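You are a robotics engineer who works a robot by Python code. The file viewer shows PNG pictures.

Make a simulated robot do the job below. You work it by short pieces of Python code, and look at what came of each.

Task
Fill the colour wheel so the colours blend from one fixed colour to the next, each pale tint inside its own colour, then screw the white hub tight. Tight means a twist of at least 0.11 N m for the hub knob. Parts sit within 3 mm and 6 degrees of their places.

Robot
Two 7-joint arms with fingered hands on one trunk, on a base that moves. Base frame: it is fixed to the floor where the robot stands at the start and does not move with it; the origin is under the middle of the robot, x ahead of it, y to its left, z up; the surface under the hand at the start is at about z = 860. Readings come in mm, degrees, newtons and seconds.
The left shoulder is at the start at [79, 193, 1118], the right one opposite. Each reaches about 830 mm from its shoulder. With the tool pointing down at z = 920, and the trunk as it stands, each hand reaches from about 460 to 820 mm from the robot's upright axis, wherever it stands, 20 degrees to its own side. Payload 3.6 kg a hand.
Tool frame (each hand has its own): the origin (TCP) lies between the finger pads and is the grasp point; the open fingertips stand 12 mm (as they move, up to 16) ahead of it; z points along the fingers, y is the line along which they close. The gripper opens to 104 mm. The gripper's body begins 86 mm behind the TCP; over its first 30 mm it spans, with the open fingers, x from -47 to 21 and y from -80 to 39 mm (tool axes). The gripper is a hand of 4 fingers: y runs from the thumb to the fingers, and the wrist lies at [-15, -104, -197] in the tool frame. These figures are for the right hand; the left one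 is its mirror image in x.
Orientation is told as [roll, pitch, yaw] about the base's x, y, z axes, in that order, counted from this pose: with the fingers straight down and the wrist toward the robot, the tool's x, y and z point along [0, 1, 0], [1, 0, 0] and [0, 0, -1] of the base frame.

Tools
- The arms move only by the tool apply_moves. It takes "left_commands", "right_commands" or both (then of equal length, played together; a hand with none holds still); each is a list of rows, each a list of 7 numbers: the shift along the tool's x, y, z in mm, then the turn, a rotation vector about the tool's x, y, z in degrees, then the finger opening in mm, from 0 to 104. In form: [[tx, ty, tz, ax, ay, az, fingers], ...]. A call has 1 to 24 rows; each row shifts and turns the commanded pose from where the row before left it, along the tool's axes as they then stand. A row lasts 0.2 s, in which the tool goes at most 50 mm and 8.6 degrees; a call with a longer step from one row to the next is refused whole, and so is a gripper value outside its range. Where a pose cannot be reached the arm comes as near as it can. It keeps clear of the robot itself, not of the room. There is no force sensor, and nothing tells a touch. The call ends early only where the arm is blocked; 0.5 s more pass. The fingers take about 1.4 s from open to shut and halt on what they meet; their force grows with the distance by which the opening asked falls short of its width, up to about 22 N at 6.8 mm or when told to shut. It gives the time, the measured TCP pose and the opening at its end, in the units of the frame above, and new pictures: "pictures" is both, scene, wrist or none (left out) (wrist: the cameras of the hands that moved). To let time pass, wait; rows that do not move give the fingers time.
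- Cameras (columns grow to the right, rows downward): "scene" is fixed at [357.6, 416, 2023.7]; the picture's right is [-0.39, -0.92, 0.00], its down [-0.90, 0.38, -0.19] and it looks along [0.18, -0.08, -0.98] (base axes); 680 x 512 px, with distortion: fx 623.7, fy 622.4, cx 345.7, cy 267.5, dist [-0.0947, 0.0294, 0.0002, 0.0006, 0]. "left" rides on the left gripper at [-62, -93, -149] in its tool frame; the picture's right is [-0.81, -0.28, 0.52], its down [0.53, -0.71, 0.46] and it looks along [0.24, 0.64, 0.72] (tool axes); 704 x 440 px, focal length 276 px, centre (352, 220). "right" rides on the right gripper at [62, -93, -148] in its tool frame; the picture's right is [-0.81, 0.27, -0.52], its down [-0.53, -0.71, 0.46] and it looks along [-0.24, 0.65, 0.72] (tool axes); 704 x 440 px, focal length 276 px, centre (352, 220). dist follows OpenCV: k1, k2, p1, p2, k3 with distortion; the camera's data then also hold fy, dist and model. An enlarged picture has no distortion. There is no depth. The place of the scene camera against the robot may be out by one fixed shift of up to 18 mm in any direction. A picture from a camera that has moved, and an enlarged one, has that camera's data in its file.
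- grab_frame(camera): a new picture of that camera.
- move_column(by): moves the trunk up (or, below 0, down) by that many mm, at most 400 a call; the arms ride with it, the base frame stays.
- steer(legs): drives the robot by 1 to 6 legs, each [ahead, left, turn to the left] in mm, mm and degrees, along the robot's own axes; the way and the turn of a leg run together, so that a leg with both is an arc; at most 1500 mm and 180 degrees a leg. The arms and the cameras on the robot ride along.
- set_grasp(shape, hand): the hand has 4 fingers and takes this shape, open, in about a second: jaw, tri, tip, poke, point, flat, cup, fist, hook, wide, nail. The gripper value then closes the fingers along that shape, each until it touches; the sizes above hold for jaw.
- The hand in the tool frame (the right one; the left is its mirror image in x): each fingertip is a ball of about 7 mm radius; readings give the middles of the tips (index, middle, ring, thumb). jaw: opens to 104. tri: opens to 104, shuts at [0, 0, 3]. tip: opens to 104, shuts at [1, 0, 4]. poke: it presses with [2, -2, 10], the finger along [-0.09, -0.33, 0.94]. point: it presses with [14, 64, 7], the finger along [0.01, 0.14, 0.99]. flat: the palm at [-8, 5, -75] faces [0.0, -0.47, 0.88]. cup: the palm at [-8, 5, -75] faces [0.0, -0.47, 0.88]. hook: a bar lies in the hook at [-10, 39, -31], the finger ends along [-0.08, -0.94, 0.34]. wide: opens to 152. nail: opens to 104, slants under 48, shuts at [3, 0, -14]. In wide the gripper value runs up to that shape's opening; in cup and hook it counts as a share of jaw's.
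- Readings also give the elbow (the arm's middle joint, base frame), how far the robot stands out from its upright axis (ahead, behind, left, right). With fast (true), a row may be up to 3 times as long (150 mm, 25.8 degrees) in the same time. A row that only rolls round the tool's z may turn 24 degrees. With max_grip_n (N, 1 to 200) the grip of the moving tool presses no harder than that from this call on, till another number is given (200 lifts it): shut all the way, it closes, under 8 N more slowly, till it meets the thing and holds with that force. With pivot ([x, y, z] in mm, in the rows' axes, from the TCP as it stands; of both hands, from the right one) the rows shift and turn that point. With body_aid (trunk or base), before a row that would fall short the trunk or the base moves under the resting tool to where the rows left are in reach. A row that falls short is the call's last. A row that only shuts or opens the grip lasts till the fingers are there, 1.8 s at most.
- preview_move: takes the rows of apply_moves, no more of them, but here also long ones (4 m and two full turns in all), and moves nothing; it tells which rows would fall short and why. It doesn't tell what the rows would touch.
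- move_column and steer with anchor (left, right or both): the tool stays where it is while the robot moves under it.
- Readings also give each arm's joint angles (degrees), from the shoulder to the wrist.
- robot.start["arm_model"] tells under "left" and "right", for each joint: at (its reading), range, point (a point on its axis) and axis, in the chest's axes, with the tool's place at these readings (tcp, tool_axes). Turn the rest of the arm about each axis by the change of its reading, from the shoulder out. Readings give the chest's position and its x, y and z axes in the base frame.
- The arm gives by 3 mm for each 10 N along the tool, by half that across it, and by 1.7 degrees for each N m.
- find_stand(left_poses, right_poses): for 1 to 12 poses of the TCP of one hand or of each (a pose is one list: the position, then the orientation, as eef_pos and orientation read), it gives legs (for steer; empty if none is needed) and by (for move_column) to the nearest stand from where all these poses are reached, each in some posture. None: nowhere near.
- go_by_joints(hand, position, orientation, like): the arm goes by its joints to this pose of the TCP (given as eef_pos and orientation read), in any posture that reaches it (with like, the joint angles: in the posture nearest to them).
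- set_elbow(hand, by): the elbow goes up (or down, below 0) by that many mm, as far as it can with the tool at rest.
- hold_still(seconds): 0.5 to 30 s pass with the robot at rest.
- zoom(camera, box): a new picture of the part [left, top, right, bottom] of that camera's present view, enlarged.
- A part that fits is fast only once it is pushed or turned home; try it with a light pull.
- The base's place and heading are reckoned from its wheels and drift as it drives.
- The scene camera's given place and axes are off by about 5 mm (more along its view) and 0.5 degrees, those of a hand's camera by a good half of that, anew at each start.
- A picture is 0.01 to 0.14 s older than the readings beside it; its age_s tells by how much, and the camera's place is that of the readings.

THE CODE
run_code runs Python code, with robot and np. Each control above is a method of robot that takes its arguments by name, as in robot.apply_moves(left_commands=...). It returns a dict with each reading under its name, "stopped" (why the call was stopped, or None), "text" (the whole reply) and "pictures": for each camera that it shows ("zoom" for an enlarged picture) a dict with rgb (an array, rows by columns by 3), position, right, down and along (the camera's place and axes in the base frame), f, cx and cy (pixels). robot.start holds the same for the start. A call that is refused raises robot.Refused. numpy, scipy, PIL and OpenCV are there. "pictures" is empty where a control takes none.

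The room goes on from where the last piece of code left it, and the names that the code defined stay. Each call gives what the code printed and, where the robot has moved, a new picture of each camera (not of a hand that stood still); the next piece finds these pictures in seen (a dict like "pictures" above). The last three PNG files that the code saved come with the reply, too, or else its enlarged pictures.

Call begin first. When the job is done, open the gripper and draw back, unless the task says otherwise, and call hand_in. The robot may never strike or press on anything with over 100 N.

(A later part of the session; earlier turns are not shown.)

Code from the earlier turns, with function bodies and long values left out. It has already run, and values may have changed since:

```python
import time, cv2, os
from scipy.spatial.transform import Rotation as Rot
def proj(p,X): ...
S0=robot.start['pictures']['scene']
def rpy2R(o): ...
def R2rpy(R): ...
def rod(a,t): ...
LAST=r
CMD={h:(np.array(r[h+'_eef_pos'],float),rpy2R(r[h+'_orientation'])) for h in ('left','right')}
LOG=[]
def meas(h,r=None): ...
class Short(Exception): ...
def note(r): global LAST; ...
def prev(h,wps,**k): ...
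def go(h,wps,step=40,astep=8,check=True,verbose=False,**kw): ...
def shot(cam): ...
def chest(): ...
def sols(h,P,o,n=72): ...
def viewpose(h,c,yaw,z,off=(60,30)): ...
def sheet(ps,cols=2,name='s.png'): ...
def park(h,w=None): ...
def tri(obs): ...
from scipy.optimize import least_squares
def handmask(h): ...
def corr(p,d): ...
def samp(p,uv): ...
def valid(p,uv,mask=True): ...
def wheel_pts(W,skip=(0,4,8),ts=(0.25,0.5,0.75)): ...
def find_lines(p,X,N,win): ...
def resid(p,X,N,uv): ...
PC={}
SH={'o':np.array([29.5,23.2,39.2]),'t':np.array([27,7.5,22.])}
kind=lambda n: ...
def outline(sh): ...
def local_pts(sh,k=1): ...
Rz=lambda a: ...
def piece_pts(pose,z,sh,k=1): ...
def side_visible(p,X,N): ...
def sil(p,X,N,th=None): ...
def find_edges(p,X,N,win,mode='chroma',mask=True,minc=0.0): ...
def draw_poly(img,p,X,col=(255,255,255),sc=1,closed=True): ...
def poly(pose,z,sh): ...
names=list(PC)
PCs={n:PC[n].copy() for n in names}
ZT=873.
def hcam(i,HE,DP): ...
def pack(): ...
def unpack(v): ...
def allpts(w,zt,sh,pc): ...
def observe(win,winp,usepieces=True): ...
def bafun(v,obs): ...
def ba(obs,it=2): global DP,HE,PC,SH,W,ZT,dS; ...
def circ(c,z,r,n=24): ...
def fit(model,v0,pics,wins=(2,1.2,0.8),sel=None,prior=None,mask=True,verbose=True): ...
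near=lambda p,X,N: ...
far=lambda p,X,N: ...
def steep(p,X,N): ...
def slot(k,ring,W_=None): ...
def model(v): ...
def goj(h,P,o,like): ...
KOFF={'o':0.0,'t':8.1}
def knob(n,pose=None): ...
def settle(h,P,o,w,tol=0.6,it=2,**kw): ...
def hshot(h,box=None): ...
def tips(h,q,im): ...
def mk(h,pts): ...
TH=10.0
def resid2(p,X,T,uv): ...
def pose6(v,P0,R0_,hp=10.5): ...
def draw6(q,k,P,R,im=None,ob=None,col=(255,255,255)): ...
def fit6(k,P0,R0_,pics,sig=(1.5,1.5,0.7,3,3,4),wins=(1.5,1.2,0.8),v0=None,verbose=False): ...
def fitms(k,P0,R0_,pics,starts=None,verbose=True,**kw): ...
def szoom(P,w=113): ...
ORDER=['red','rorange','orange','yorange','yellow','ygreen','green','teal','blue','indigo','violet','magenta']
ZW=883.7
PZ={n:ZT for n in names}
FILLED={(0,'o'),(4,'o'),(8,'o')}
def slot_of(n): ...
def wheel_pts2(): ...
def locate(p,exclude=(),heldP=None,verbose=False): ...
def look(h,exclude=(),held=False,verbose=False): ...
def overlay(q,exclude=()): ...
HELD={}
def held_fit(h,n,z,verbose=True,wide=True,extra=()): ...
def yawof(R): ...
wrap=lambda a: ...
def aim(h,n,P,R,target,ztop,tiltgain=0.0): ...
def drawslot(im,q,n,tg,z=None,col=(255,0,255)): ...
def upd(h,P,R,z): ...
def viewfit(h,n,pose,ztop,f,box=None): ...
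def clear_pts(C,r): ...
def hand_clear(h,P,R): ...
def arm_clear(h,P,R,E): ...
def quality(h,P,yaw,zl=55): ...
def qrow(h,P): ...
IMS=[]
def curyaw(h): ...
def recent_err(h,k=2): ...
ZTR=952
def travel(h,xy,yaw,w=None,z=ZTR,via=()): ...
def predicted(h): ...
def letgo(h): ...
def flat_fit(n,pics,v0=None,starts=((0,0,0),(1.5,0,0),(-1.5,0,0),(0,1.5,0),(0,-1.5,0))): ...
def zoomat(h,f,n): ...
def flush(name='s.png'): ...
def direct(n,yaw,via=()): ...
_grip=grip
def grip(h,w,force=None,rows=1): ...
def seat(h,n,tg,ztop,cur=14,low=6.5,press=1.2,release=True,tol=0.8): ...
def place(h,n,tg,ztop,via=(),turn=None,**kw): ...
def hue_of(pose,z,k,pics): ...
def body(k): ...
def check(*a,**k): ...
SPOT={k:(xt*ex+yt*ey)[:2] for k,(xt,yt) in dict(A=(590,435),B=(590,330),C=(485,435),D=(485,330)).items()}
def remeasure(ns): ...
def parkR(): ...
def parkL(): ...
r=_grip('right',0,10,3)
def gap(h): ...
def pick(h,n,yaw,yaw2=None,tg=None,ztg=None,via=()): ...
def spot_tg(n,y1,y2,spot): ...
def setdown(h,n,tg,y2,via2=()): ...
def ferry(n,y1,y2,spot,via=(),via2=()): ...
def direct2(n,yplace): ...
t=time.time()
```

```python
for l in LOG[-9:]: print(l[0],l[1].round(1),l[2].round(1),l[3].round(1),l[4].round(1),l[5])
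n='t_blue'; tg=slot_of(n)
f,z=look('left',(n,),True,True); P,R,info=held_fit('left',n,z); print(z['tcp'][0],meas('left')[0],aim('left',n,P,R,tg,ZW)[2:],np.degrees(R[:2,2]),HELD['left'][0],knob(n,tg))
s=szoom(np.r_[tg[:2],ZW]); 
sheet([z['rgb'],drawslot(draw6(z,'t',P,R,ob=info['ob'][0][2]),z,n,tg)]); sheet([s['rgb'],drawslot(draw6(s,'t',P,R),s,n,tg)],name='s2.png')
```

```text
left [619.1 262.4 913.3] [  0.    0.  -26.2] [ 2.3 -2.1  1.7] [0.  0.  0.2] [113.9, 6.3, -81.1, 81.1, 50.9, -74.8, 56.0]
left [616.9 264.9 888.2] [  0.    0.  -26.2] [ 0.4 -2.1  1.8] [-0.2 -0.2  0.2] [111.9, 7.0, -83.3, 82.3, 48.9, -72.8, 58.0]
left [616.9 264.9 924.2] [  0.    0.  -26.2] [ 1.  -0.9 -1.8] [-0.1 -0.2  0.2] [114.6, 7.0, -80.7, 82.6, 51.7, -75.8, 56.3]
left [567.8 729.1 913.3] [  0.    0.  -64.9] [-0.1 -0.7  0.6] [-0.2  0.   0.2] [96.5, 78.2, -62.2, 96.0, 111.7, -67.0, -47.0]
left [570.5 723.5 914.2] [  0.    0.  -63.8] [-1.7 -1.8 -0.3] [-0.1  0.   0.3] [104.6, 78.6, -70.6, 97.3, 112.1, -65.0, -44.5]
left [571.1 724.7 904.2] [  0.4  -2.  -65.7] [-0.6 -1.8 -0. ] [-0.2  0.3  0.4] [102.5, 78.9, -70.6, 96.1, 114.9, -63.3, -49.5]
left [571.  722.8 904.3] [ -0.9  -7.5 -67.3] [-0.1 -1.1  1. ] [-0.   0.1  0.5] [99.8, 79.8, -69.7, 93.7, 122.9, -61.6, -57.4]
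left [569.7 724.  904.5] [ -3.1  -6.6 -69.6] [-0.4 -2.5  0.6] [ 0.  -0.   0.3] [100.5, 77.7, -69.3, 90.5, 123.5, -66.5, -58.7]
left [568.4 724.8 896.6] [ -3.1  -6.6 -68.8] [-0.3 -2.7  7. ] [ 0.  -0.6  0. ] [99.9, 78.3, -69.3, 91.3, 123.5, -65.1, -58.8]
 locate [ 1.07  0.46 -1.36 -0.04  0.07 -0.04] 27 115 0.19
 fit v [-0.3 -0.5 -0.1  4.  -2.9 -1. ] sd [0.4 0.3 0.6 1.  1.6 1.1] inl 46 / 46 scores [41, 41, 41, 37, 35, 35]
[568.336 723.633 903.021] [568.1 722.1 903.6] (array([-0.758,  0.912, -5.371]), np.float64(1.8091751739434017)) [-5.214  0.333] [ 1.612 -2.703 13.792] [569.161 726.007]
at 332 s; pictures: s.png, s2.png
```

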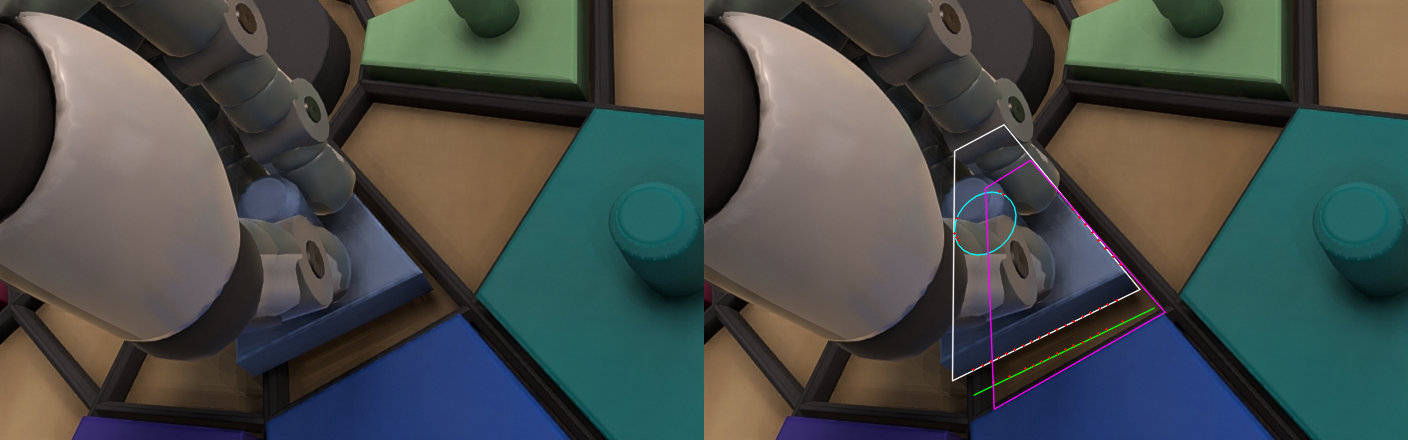

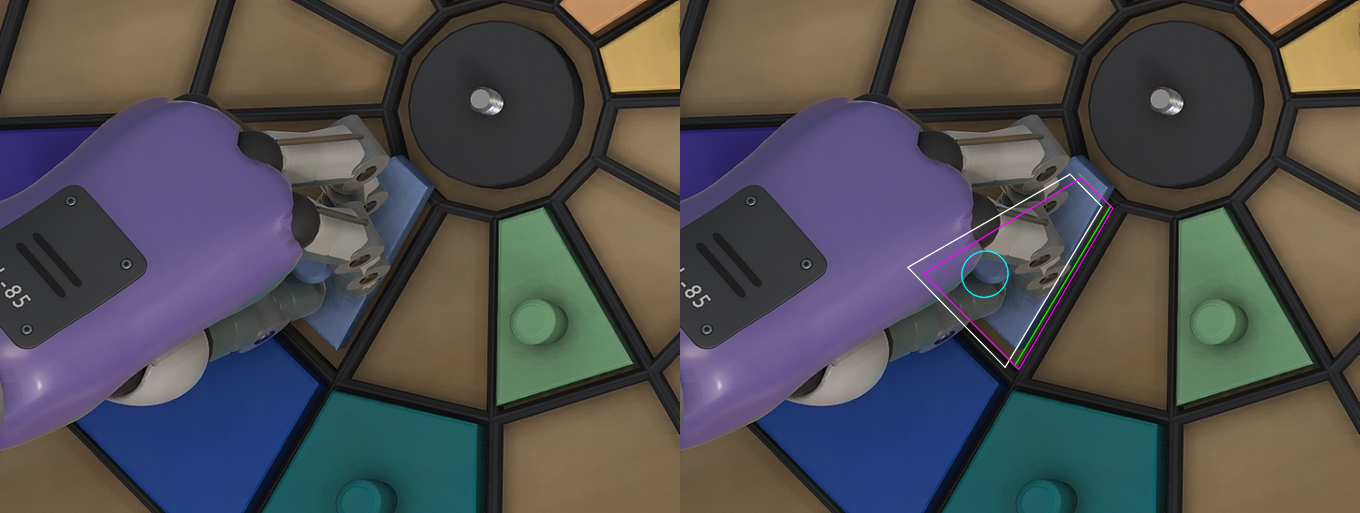

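```python
CMD['left']=(LOG[-1][1].copy(),rpy2R(LOG[-1][2]))
Pc,Rc=CMD['left']
go('left',[(Pc+[0,0,22],R2rpy(Rc),0,8),([568,728,920],[0,0,-64],0,8)],verbose=True,check=False)
def chroma(c):
    c=np.maximum(c,1); return c/c.sum(-1,keepdims=True)
def ref_chroma(p,k,P,R):
    V=outline(SH[k]); a,b=np.meshgrid(np.linspace(.1,.9,12),np.linspace(.1,.9,12)); a=a.ravel()[:,None]; b=b.ravel()[:,None]
    Y=(V[0]*(1-a)+V[1]*a)*(1-b)+(V[3]*(1-a)+V[2]*a)*b
    X=(np.c_[Y,np.zeros(len(Y))]-[KOFF[k],0,0])@R.T+P; uv=proj(p,X); ok=valid(p,uv)
    if ok.sum()<3: return None
    return np.median(chroma(samp(p,uv[ok][None])[0]),0)
def fit6(k,P0,R0_,pics,sig=(1.3,1.3,0.7,2.5,2.5,4),wins=(1.5,1.2,0.8),v0=None,verbose=False):
    Xl,Nl,lv=body(k); Tl=np.c_[-Nl[:,1],Nl[:,0],Nl[:,2]]; v=np.zeros(6) if v0 is None else np.array(v0,float)
    refs=[p['ref'] if 'ref' in p else ref_chroma(p,k,P0,R0_) for p in pics]
    for win in wins:
        P,R=pose6(v,P0,R0_); X=Xl@R.T+P; N=Nl@R.T; ob=[]
        for p,ref in zip(pics,refs):
            d=p['position']-X; sv=(d*N).sum(1)/(d@R[:,2])
            kk=np.where((lv==0)|((lv==1)&(sv>0.15)))[0]
            i,uv=find_edges(p,X[kk],N[kk],win); ii=kk[i]
            if p.get('own',False):
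                k2=np.where((lv==2)&(sv<-0.15))[0]; i2,uv2=find_edges(p,X[k2],N[k2],win,mask=False); ii=np.r_[ii,k2[i2]]; uv=np.r_[uv,uv2]
            if len(ii) and ref is not None:
                dn=proj(p,X[ii]+N[ii])-proj(p,X[ii]); thr=max(0.035,0.45*np.linalg.norm(ref-[.42,.335,.245]))
                di=np.linalg.norm(chroma(samp(p,(uv-1.1*dn)[None])[0])-ref,axis=1); do=np.linalg.norm(chroma(samp(p,(uv+1.1*dn)[None])[0])-ref,axis=1)
                inner=(lv[ii]==0)&(sv[ii]>0.22); silh=(lv[ii]==1)|((lv[ii]==0)&(sv[ii]<0.0))
                ok=(di<thr)&(~inner|(do<thr*1.2))&(~silh|(do>di))
                ii,uv=ii[ok],uv[ok]
            ob.append((p,ii,uv))
        def f(u):
            P,R=pose6(u,P0,R0_); X=Xl@R.T+P; T=Tl@R.T
            r=np.concatenate([resid2(p,X[i],T[i],uv) for p,i,uv in ob if len(i)]+[np.zeros(0)])
            return np.r_[np.sign(r)*np.sqrt(np.log1p((r/0.3)**2))*0.6,u/np.array(sig)]
        s=least_squares(f,v,max_nfev=15); v=s.x
    P,R=pose6(v,P0,R0_); X=Xl@R.T+P; T=Tl@R.T
    r=np.concatenate([resid2(p,X[i],T[i],uv) for p,i,uv in ob if len(i)]+[np.zeros(0)])
    sd=np.sqrt(np.diag(np.linalg.inv(s.jac.T@s.jac)))
    score=np.exp(-0.5*(r/0.3)**2).sum()-0.5*((v/np.array(sig))**2).sum()
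    return P,R,dict(v=v,sd=sd,inl=int((abs(r)<0.4).sum()),n=len(r),ob=ob,score=score)
def held_fit(h,n,z,verbose=True,wide=True,extra=()):
    """prior: knob upright between the fingers; only its height and yaw are carried over"""
    Pt,Rt=z['tcp']; p,Rr=HELD[h]; k=kind(n)
    Ru=Rot.from_rotvec(np.cross(Rr[:,2],[0,0,-1])).as_matrix()@Rr
    P0=Pt+Rt@np.array([0,1.8,p[2]]); last=np.r_[Rt@(np.r_[p[:2]-[0,1.8],0]),0,0,0]
    starts=[last]+[[x,y,0,0,0,0] for x in (-2,0,2) for y in (-2,0,2)]
    if wide: starts+=[[0,0,0,0,0,a] for a in (-5,5)]+[[x,y,0,0,0,0] for x,y in ((4,0),(-4,0),(0,4),(0,-4))]
    return fitms(k,P0,Rt@Ru,[z]+list(extra),verbose=verbose,starts=starts)
f,z=look('left',(n,),True,True); P,R,info=held_fit('left',n,z); Pt,Rt=z['tcp']; print(aim('left',n,P,R,tg,ZW)[2:],np.degrees(R[:2,2]),Rt.T@(P-Pt))
s=szoom(np.r_[tg[:2],ZW]); 
sheet([z['rgb'],drawslot(draw6(z,'t',P,R,ob=info['ob'][0][2]),z,n,tg)]); sheet([s['rgb'],drawslot(draw6(s,'t',P,R),s,n,tg)],name='s2.png')
```

```text
left at [568. 728. 920.] [  0.   0. -64.] err [-0.3 -0.2 -0.1] [ 0.1 -0.2  0.1] w 4.2 q [103.5, 79.3, -68.4, 97.5, 112.2, -66.3, -45.1]
 locate [ 0.38  0.85 -1.25  0.3   0.2  -0.3 ] 26 128 0.15
 fit v [ 1.9  0.4  0.7  4.4  1.3 -2.9] sd [0.4 0.3 0.6 1.2 1.8 1.1] inl 44 / 47 scores [35, 35, 34, 33, 33, 33]
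(array([  0.024,  -1.788, -23.629]), np.float64(-1.6692577194382352)) [ 1.187 -4.162] [ 2.022  1.472 13.033]
at 334 s; pictures: scene, left, s.png, s2.png
```

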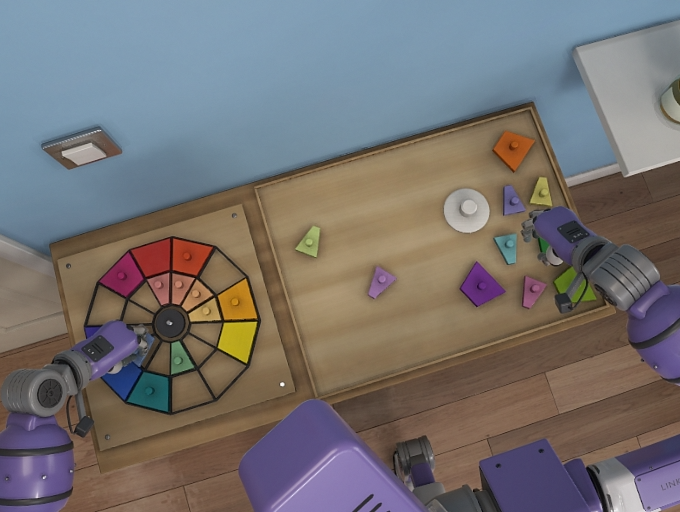

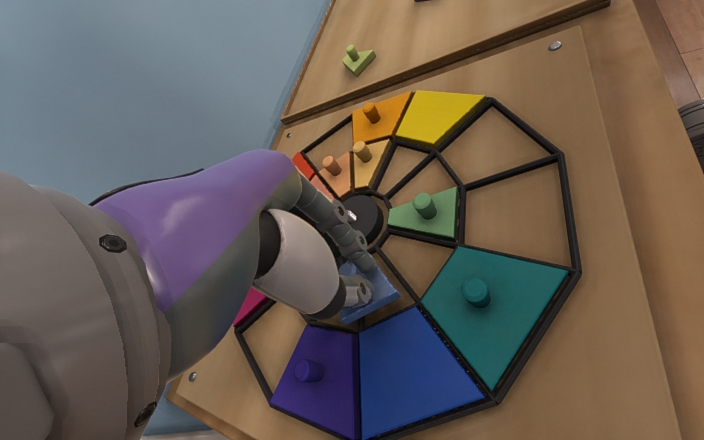

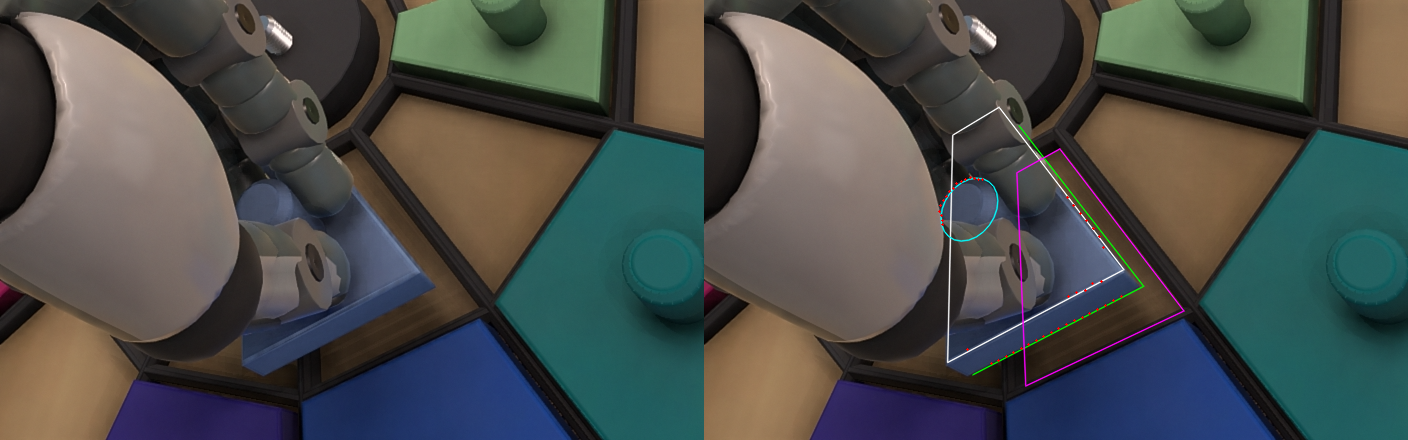

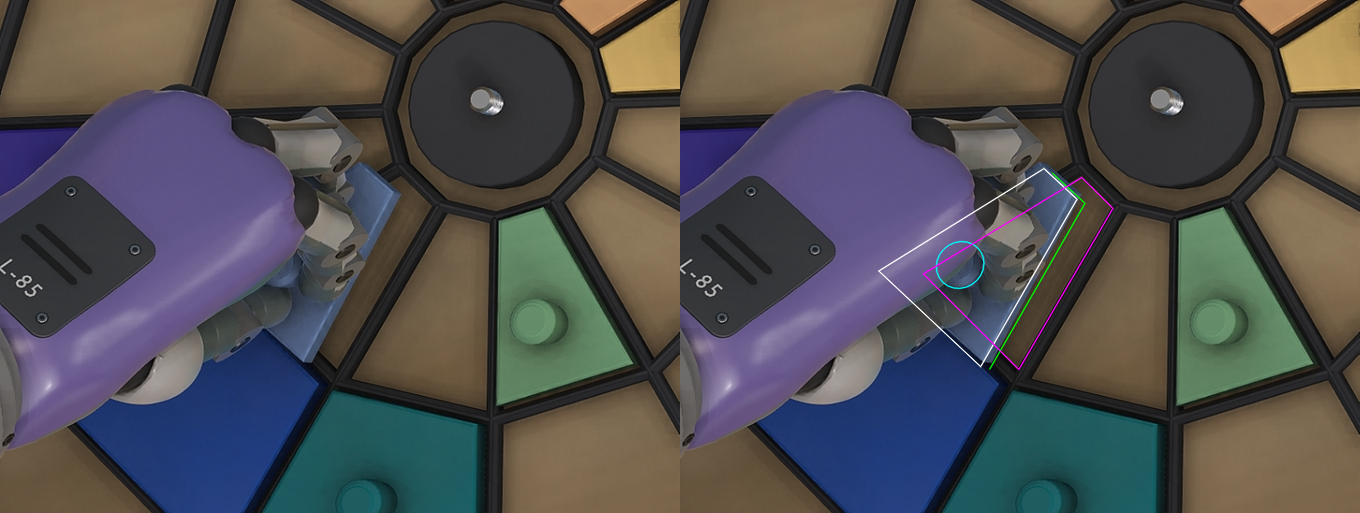

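```python
def ref0(n):
    X=poly(PCs[n],872,SH[kind(n)]*0.7); X=np.r_[X,(X+np.roll(X,1,0))/2]; return np.median(chroma(samp(S0,proj(S0,X)[None])[0]),0)
REF={m:ref0(m) for m in names}
def held_fit(h,n,z,verbose=True,wide=True,extra=(),sz=0.8):
    Pt,Rt=z['tcp']; p,Rr=HELD[h]; k=kind(n)
    Ru=Rot.from_rotvec(np.cross(Rr[:,2],[0,0,-1])).as_matrix()@Rr
    P0=Pt+Rt@np.array([0,1.8,p[2]]); last=np.r_[Rt@(np.r_[p[:2]-[0,1.8],0]),0,0,0]
    starts=[last]+[[x,y,0,0,0,0] for x in (-2,0,2) for y in (-2,0,2)]
    if wide: starts+=[[0,0,0,0,0,a] for a in (-5,5)]+[[x,y,0,0,0,0] for x,y in ((4,0),(-4,0),(0,4),(0,-4))]
    sig=(1.3,1.3,sz,2.5,2.5,4)
    best=fitms(k,P0,Rt@Ru,[z],verbose=verbose,starts=starts,sig=sig)
    if extra:
        v=best[2]['v']; al=P0-z['position']; al=np.r_[al/np.linalg.norm(al),0,0,0]
        best=fitms(k,P0,Rt@Ru,[z]+list(extra),verbose=verbose,starts=[v,v+1.5*al,v-1.5*al,v+[0,0,0,0,0,2],v-[0,0,0,0,0,2]],sig=sig)
    return best
s['ref']=REF[n]
P,R,info=held_fit('left',n,z,extra=[s],sz=2); print(aim('left',n,P,R,tg,ZW)[2:],np.degrees(R[:2,2]),Rt.T@(P-Pt),[len(o[1]) for o in info['ob']])
sheet([drawslot(draw6(z,'t',P,R,ob=info['ob'][0][2]),z,n,tg),cv2.resize(draw6(s,'t',P,R,ob=info['ob'][1][2])[44:469],(704,440))])
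```

```text
fit v [ 1.   0.9  2.3  3.8  0.4 -2.9] sd [0.5 0.4 0.9 1.3 2.  1.1] inl 44 / 46 scores [37, 36, 35, 34, 33, 32]
 fit v [ 2.7  0.4 -0.4  4.8 -1.6 -1.5] sd [0.2 0.2 0.3 0.9 0.7 0.3] inl 77 / 85 scores [69, 69, 68, 67, 59]
(array([ -1.922,  -1.981, -22.574]), np.float64(-3.1220213182883754)) [-1.666 -4.58 ] [ 3.295  1.996 14.146] [45, 40]
at 334 s; pictures: s.png
```

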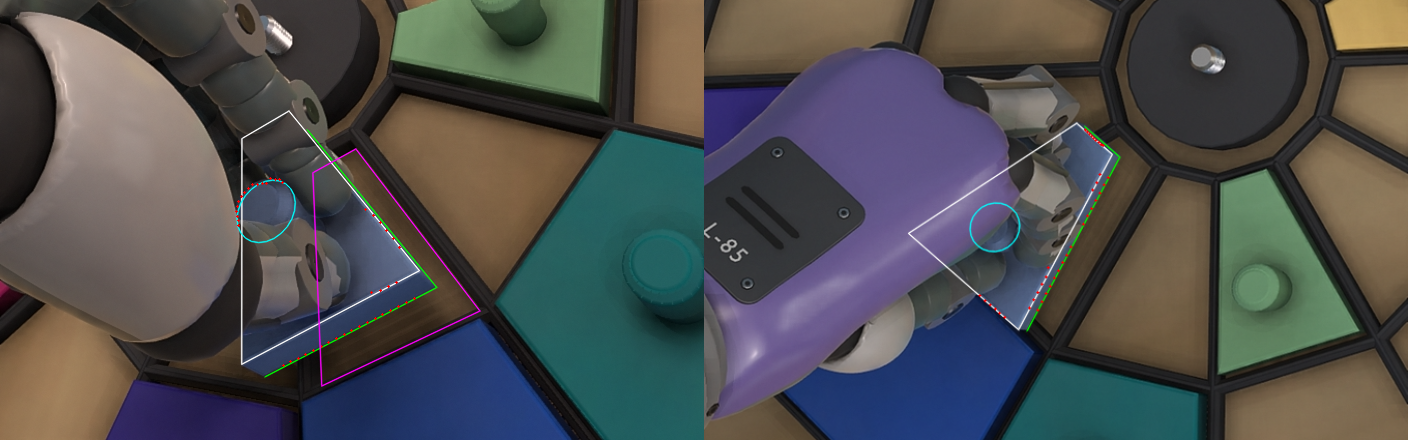

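```python
def seat(h,n,tg,ztop,cur=14,low=6.5,press=1.2,release=True,tol=0.8):
    tries=0; wide=True; redo=0; k=kind(n)
    def pic(): return drawslot(draw6(z,k,P,R,ob=info['ob'][0][2]),z,n,tg,ztop-TH)
    def pic2(): return cv2.resize(draw6(s,k,P,R,ob=info['ob'][1][2])[44:469],(704,440))
    while True:
        f,z=look(h,(n,),True); s=szoom(np.r_[tg[:2],ztop+max(cur,0)]); s['ref']=REF[n]
        P,R,info=held_fit(h,n,z,verbose=False,wide=wide,extra=[s]); wide=False
        _,_,d,dy=aim(h,n,P,R,tg,ztop+max(cur,0)); tilt=np.degrees(R[:2,2]); Pt,Rt=z['tcp']
        print('  at',cur,'off',(-d).round(1),'yaw',round(-dy,1),'tilt',tilt.round(1),'inl',info['inl'],[len(o[1]) for o in info['ob']],'in hand',(Rt.T@(P-Pt)).round(1))
        if cur<=0:
            if -d[2]<2.8: break
            IMS.extend([pic(),pic2()]); Pc,Rc=CMD[h]; go(h,[(Pc+[0,0,9],R2rpy(Rc),0,5)],check=False); raise Short('did not go in')
        if info['inl']<20 or np.linalg.norm(d)>9 or abs(dy)>10:
            IMS.extend([pic(),pic2()]); raise Short('fit doubtful')
        upd(h,P,R,z); e=np.linalg.norm(d[:2]); g=0.6 if np.linalg.norm(tilt)>3 and cur>low else 0
        if cur>low: nxt=cur if (e>3 and tries<1) else low; tries=tries+1 if nxt==cur else 0
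        else: nxt=low if ((e>tol or abs(dy)>1.8) and tries<2) else -press; tries+=1
        if nxt<0 and e>2: IMS.extend([pic(),pic2()]); raise Short('not aligned')
        Pn,on,_,_=aim(h,n,P,R,tg,ztop+nxt,g)
        if np.hypot(on[0],on[1])>5: Pn,on,_,_=aim(h,n,P,R,tg,ztop+nxt,0)
        go(h,[(Pn,on,0,4)],check=False); cur=nxt
    IMS.append(pic())
    PC[n]=np.array(tg,float); PZ[n]=ztop
    if ztop==ZW: FILLED.add((ORDER.index(n.replace('t_','')),k))
    if release: letgo(h)
t=time.time()
try:
    upd('left',P,R,z); Pn,on,_,_=aim('left',n,P,R,tg,ZW+14,0.6); go('left',[(Pn,on,0,5)],check=False)
    seat('left',n,tg,ZW,cur=14)
    go('left',travel('left',[560,770],-25,z=975)); check(['t_green','t_blue'])
finally: flush(); print(time.time()-t)
```

```text
at 14 off [ 0.1 -0.7  0.1] yaw -0.3 tilt [-1.9 -0.5] inl 77 [24, 56] in hand [ 3.1  2.5 13.4]
  at 6.5 off [-0.3 -0.6  1. ] yaw -0.3 tilt [-1.6 -0.2] inl 79 [24, 58] in hand [ 2.9  2.5 13.3]
  at -1.2 off [ 0.3 -0.3  1. ] yaw -0.2 tilt [0.2 0.7] inl 75 [24, 52] in hand [ 2.2  2.9 13.1]
CHECK t_green off [ 0.4 -0.5  0.3] yaw 0.1 tilt [-0.4 -0.6] inl 135 / 141 2
CHECK t_blue off [ 0.4 -0.6  0.3] yaw 0.3 tilt [-0.1 -0.4] inl 137 / 141 2
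32.697163343429565
at 341 s; pictures: scene, left, s.png
```

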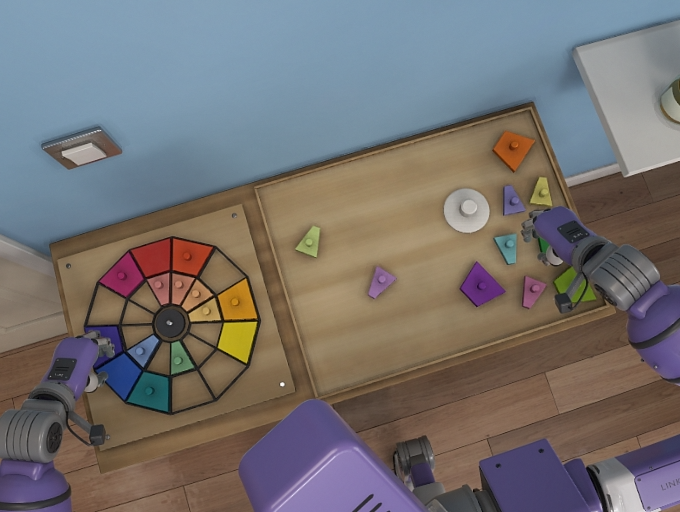

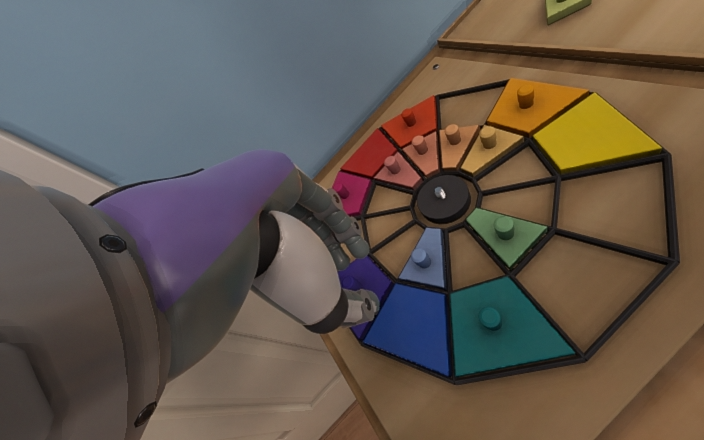

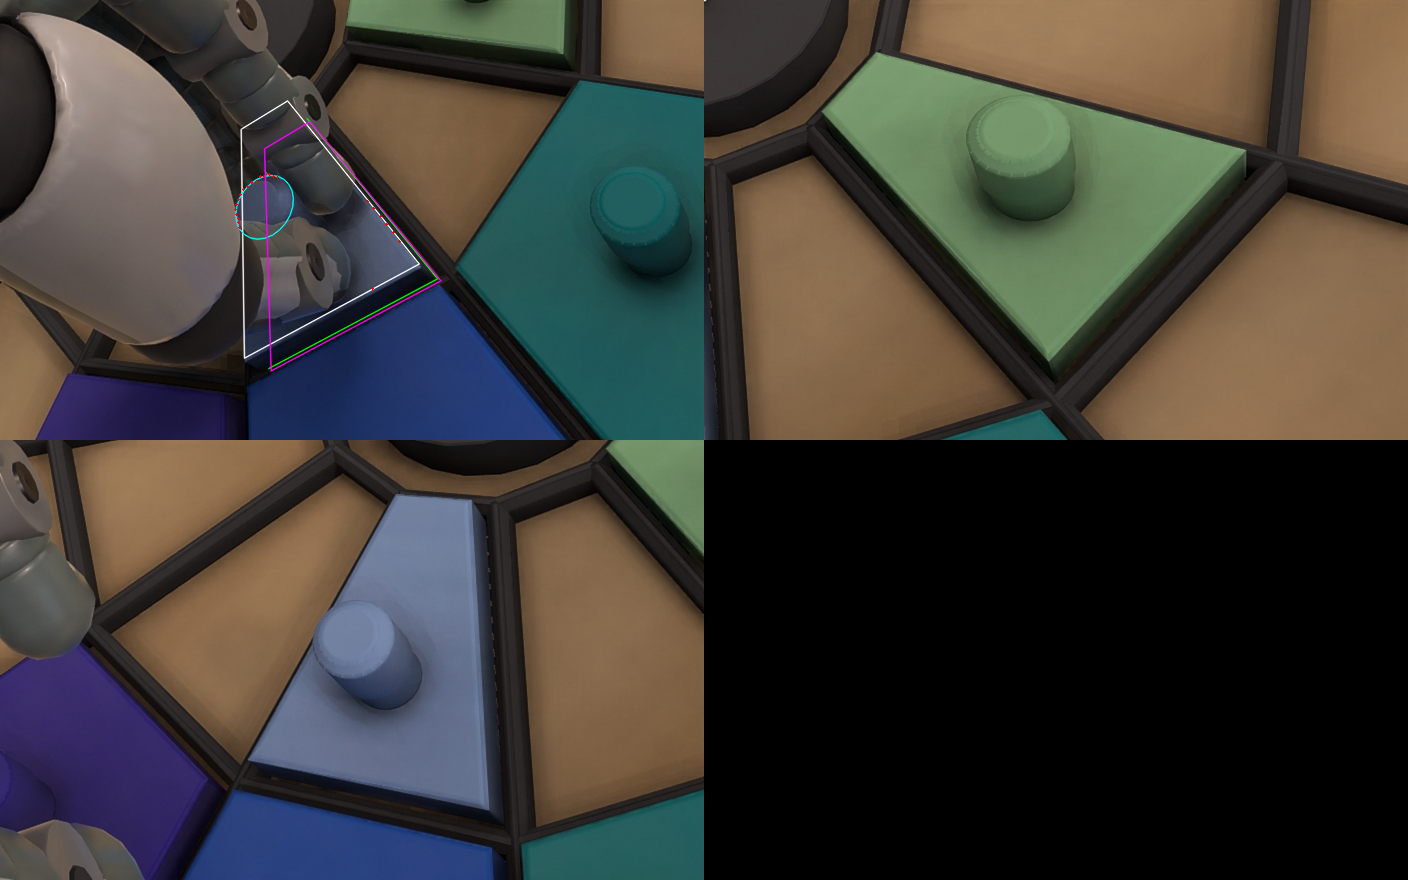

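```python
t=time.time()
try:
    direct2('t_ygreen',-10)
    direct2('t_violet',48)
    go('left',travel('left',[600,770],-25,z=985)); check(['t_ygreen','t_violet'])
finally: flush(); print(time.time()-t)
```

```text
== t_ygreen turn 69
pick t_ygreen gap 19.4 19.4 dz 14.7 fit [-0.1 -0.4  0.5  2.5  1.2  0.1] inl 49 / 52
  at 16 off [-2.1 -2.  -0.3] yaw -0.4 tilt [3.  0.6] inl 76 [56, 33] in hand [-0.4  1.8 14.4]
  at 6.5 off [-0.1  0.4  0.2] yaw 0.3 tilt [-0.9 -1.5] inl 73 [56, 30] in hand [-0.4  1.6 14.1]
  at -1.2 off [-0.4  0.6  1.3] yaw -0.6 tilt [-0.7 -1.4] inl 80 [58, 31] in hand [-0.7  1.6 13.5]
== t_violet turn 109
pick t_violet gap 20.0 20.3 dz 14.0 fit [ 1.   1.5  0.6 -1.2  2.5  3.1] inl 68 / 70
  at 16 off [-0.9 -1.9 -0.7] yaw -2.2 tilt [-2.6  0.5] inl 65 [73, 2] in hand [ 0.4  0.9 13. ]
  at 6.5 off [-0.3 -0.2  0.4] yaw 0.1 tilt [-2.7  0.7] inl 70 [73, 1] in hand [ 0.4  0.8 12.8]
  at -1.2 off [-0.2 -1.8  1.7] yaw 0.6 tilt [-0.6  3.2] inl 66 [73, 0] in hand [-0.2 -0.  12.4]
CHECK t_ygreen off [0.2 0.2 1.1] yaw -0.1 tilt [-0.4  0.6] inl 125 / 127 2
CHECK t_violet off [-0.4 -0.1  0.8] yaw -0.7 tilt [-0.4 -0.3] inl 136 / 143 2
102.38191151618958
at 376 s; pictures: scene, left, s.png
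```

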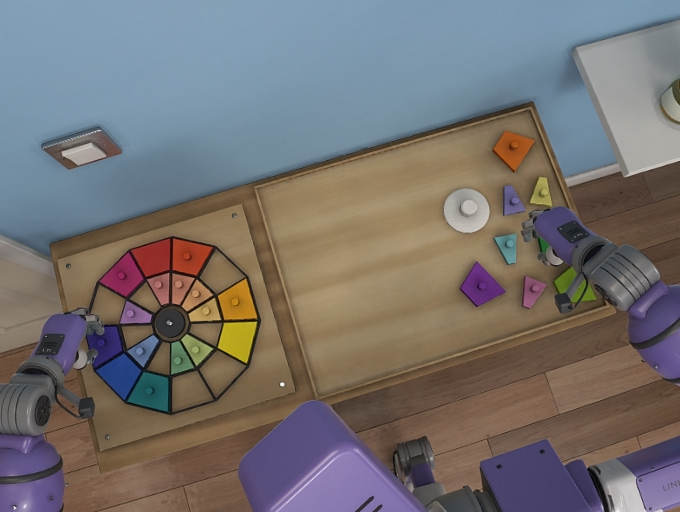

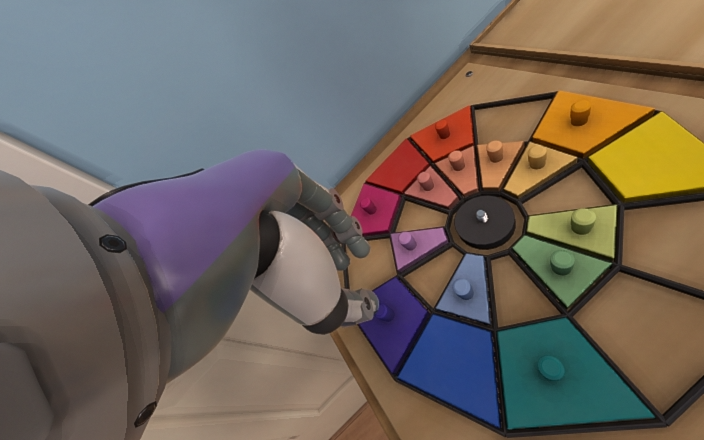

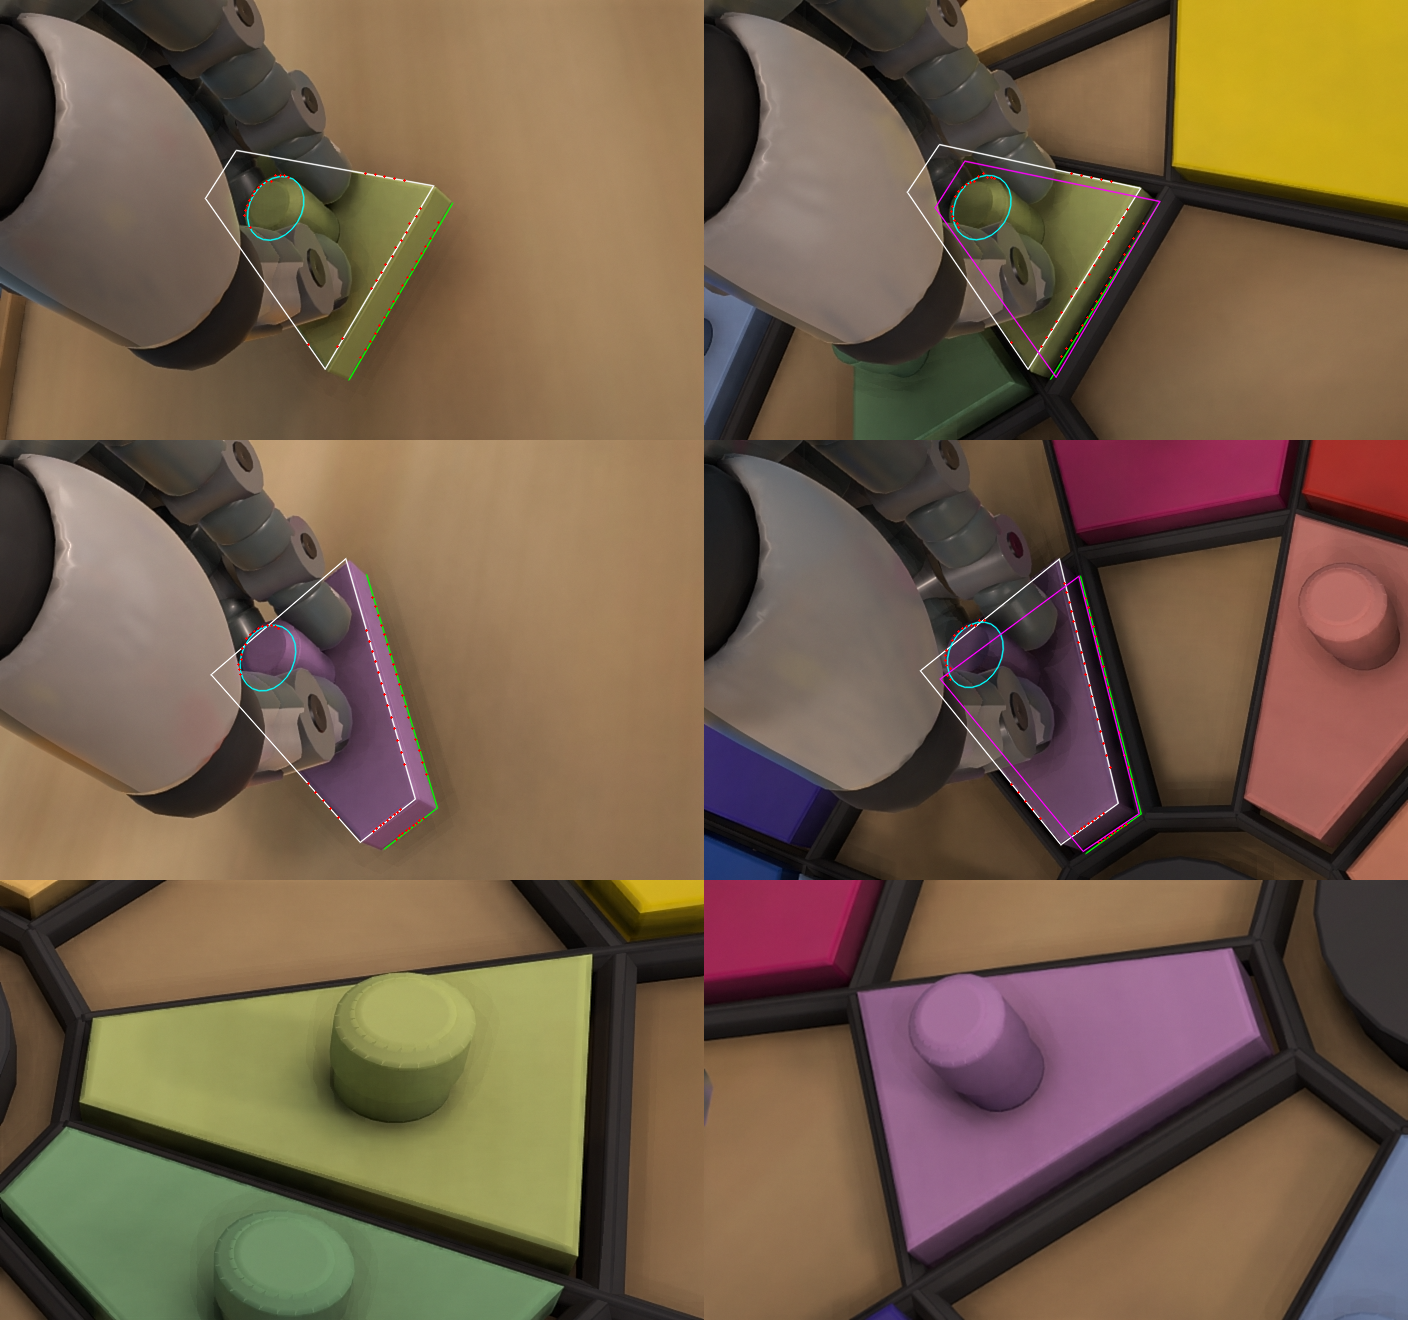

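```python
for m,ys in (('t_yellow',(-30,-45,-60,-80)),('t_indigo',(-10,-25,-40)),('orange',(-25,-40,-55)),('green',(-30,0)),('ygreen',(0,20,40))):
    print(m,[(y,round(min(hand_clear('right',np.r_[knob(m),zz],rpy2R([0,0,y])) for zz in (889,920,952)))) for y in ys])
t=time.time()
try:
    parkL()
    ferry('t_teal',-20,90,'C')
    ferry('t_magenta',40,55,'D')
finally: flush(); print(time.time()-t)
```

```text
t_yellow [(-30, 16), (-45, 15), (-60, 16), (-80, 22)]
t_indigo [(-10, 74), (-25, 76), (-40, 74)]
orange [(-25, 38), (-40, 36), (-55, 36)]
green [(-30, 30), (0, 31)]
ygreen [(0, 104), (20, 102), (40, 105)]
pick t_teal gap 16.5 16.9 dz 14.2 fit [1.6 0.8 0.  2.9 4.4 7.3] inl 78 / 80
  over spot [-3.  -0.5 10.1] -0.8 inl 72
pick t_magenta gap 18.6 18.4 dz 13.5 fit [-0.7  1.7  0.3 -1.6  4.5 -0.6] inl 64 / 64
  over spot [-2.5 -1.3 11.1] -0.4 inl 63
75.99039959907532
at 409 s; pictures: scene, right, left, s.png
```

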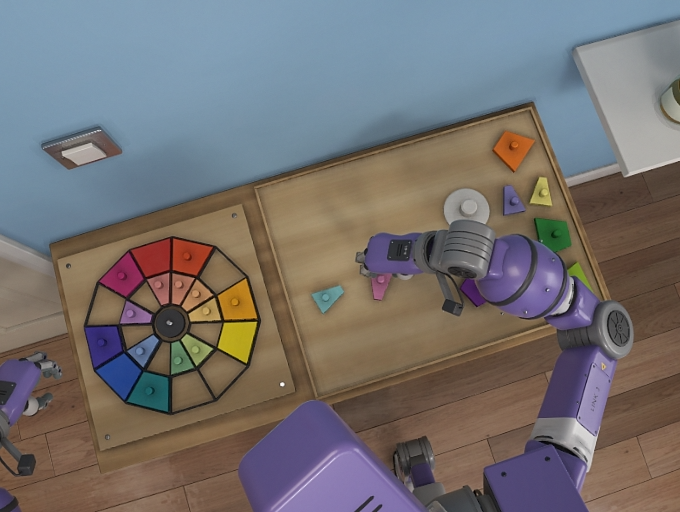

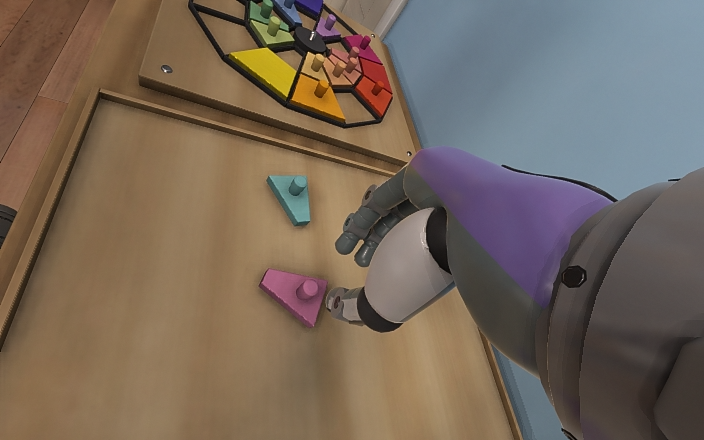

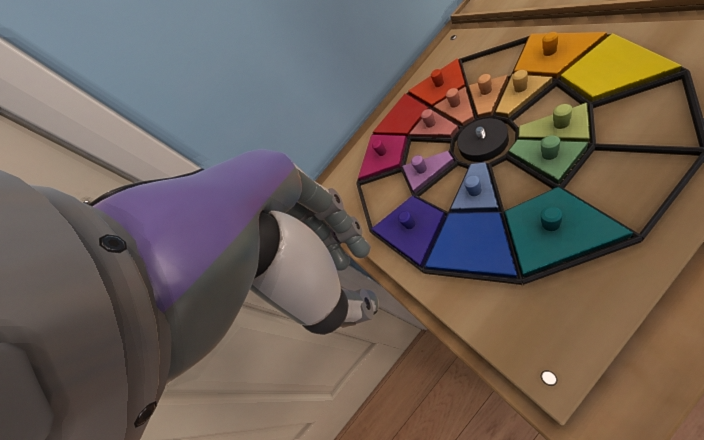

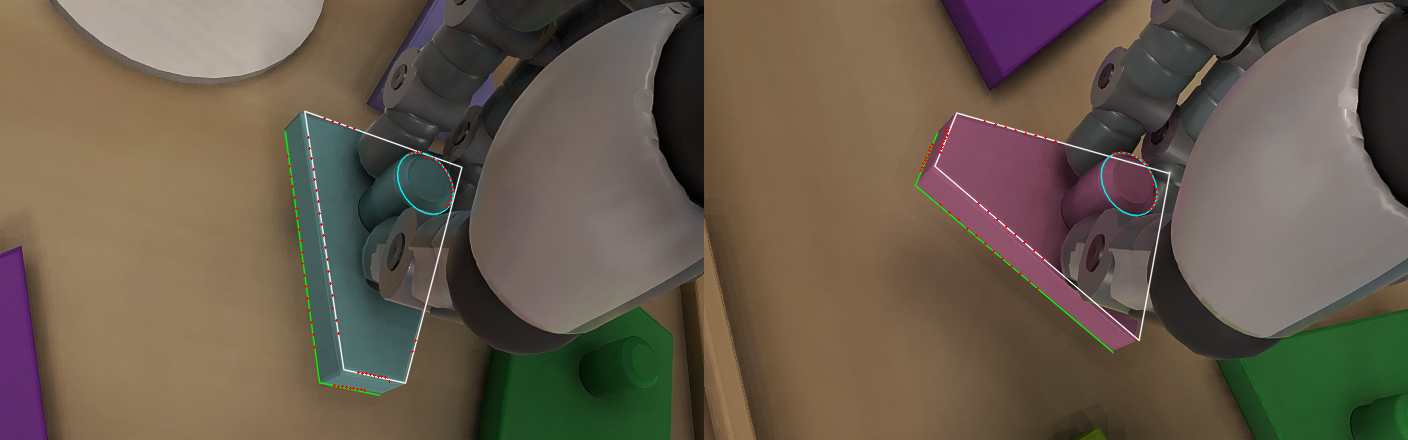

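```python
t=time.time()
try:
    ferry('t_indigo',-20,-10,'B')
    v=[([545,40,ZTR],-75)]
    ferry('t_yellow',-75,0,'A',via=v,via2=v)
    parkR(); remeasure(['t_teal','t_magenta','t_indigo','t_yellow'])
finally: flush(); print(time.time()-t)
```

```text
pick t_indigo gap 19.7 18.0 dz 15.5 fit [-0.3 -0.2 -0.1 -0.3  2.4  0.6] inl 53 / 57
  over spot [-1.7 -1.4 11.4] -1.9 inl 55
pick t_yellow gap 19.6 19.6 dz 15.0 fit [-0.7  0.5  0.3  4.5 -0.8 -0.4] inl 61 / 61
  over spot [ 0.2  0.3 11.2] -3.1 inl 56
seen t_teal [528.7 371.9  98.4] [-0.6  1.9  0.3] 41 / 42
seen t_magenta [511.2 278.6 -31.2] [ 1.5  1.8 -0.7] 41 / 42
seen t_indigo [ 631.7  261.4 -179.4] [1.8 1.  0.6] 41 / 42
seen t_yellow [ 642.2  371.  -137.2] [ 1.2 -1.3 -3.9] 41 / 42
80.92282056808472
at 444 s; pictures: scene, right, s.png
```

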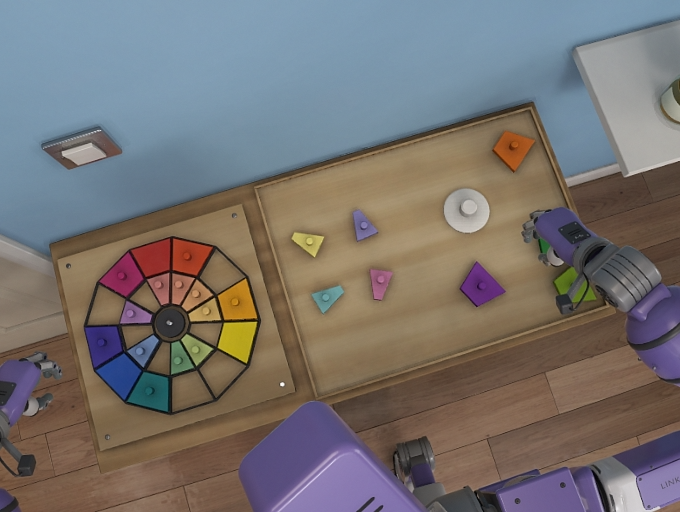

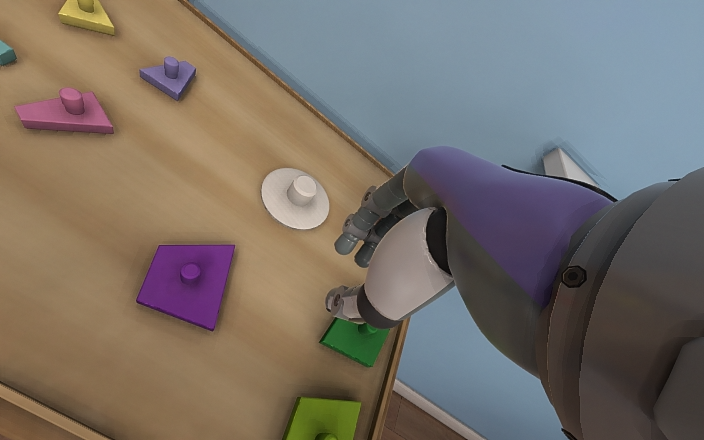

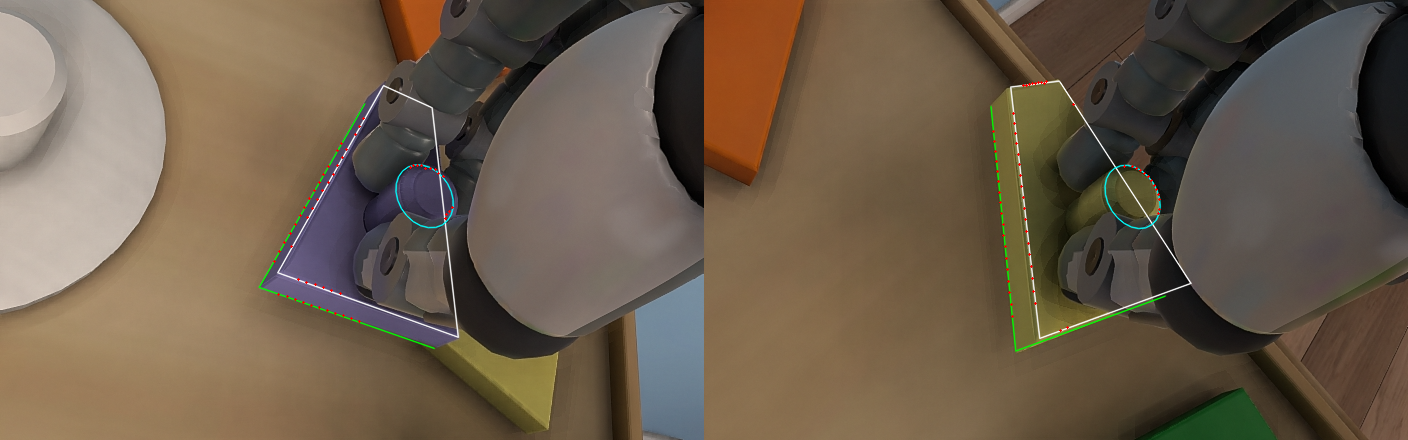

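```python
t=time.time()
try:
    direct2('t_teal',-52)
    direct2('t_magenta',26)
    go('left',travel('left',[600,770],-25,z=985)); check(['t_teal','t_magenta'])
finally: flush(); print(time.time()-t)
```

```text
== t_teal turn 45
pick t_teal gap 19.8 19.8 dz 14.4 fit [ 1.8  1.7 -0.1 -1.4 -0.5  4.5] inl 48 / 53
  at 16 off [-1.6  1.   0.7] yaw -0.0 tilt [ 2.9 -2. ] inl 78 [55, 28] in hand [ 1.7 -0.1 13.4]
  at 6.5 off [ 0.6 -0.6  0.6] yaw 1.1 tilt [-1.9 -0.8] inl 75 [52, 30] in hand [ 1.9 -0.  13.5]
  at 6.5 off [ 0.7 -1.  -1. ] yaw 0.1 tilt [-2.3  0.4] inl 61 [52, 29] in hand [ 1.9 -0.  13.4]
  at 6.5 off [0.1 0.3 0. ] yaw -0.0 tilt [-1.9 -0.2] inl 70 [52, 30] in hand [ 1.9 -0.  13.5]
  at -1.2 off [-0.1 -0.4  1.8] yaw -1.1 tilt [-3.6  2. ] inl 66 [53, 29] in hand [ 2.   0.3 12.6]
== t_magenta turn 55
pick t_magenta gap 20.6 20.0 dz 15.1 fit [ 1.5  1.7  0.9 -1.6  4.5  4.6] inl 70 / 73
  at 16 off [-3.4 -0.7  0. ] yaw -2.3 tilt [-0.1  0.8] inl 98 [68, 33] in hand [ 1.2  1.7 14.3]
  at 16 off [ 0.4 -0.1  1.3] yaw 0.7 tilt [2.5 1.7] inl 102 [72, 35] in hand [ 1.2  1.7 14. ]
  at 6.5 off [0.9 0.4 0. ] yaw -0.8 tilt [-0.9 -1.1] inl 95 [72, 30] in hand [ 1.1  1.9 13.7]
  at 6.5 off [ 0.3 -0.9  0.6] yaw -0.1 tilt [-1.  -0.1] inl 82 [72, 30] in hand [ 0.8  1.7 13.2]
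  at 6.5 off [-0.2  0.4  0.1] yaw 0.0 tilt [-1.  -1.1] inl 102 [74, 32] in hand [ 1.   1.8 13.4]
  at -1.2 off [ 0.2 -0.1  0.7] yaw -0.3 tilt [-1.7  1. ] inl 73 [64, 20] in hand [ 0.7  2.  13.3]
CHECK t_teal off [-0.4  0.2  0.2] yaw -0.3 tilt [-1.1 -0.9] inl 138 / 140 2
CHECK t_magenta off [-0.7  0.3 -0. ] yaw 0.1 tilt [-0.5  0. ] inl 134 / 138 2
132.65117692947388
at 483 s; pictures: scene, left, s.png
```

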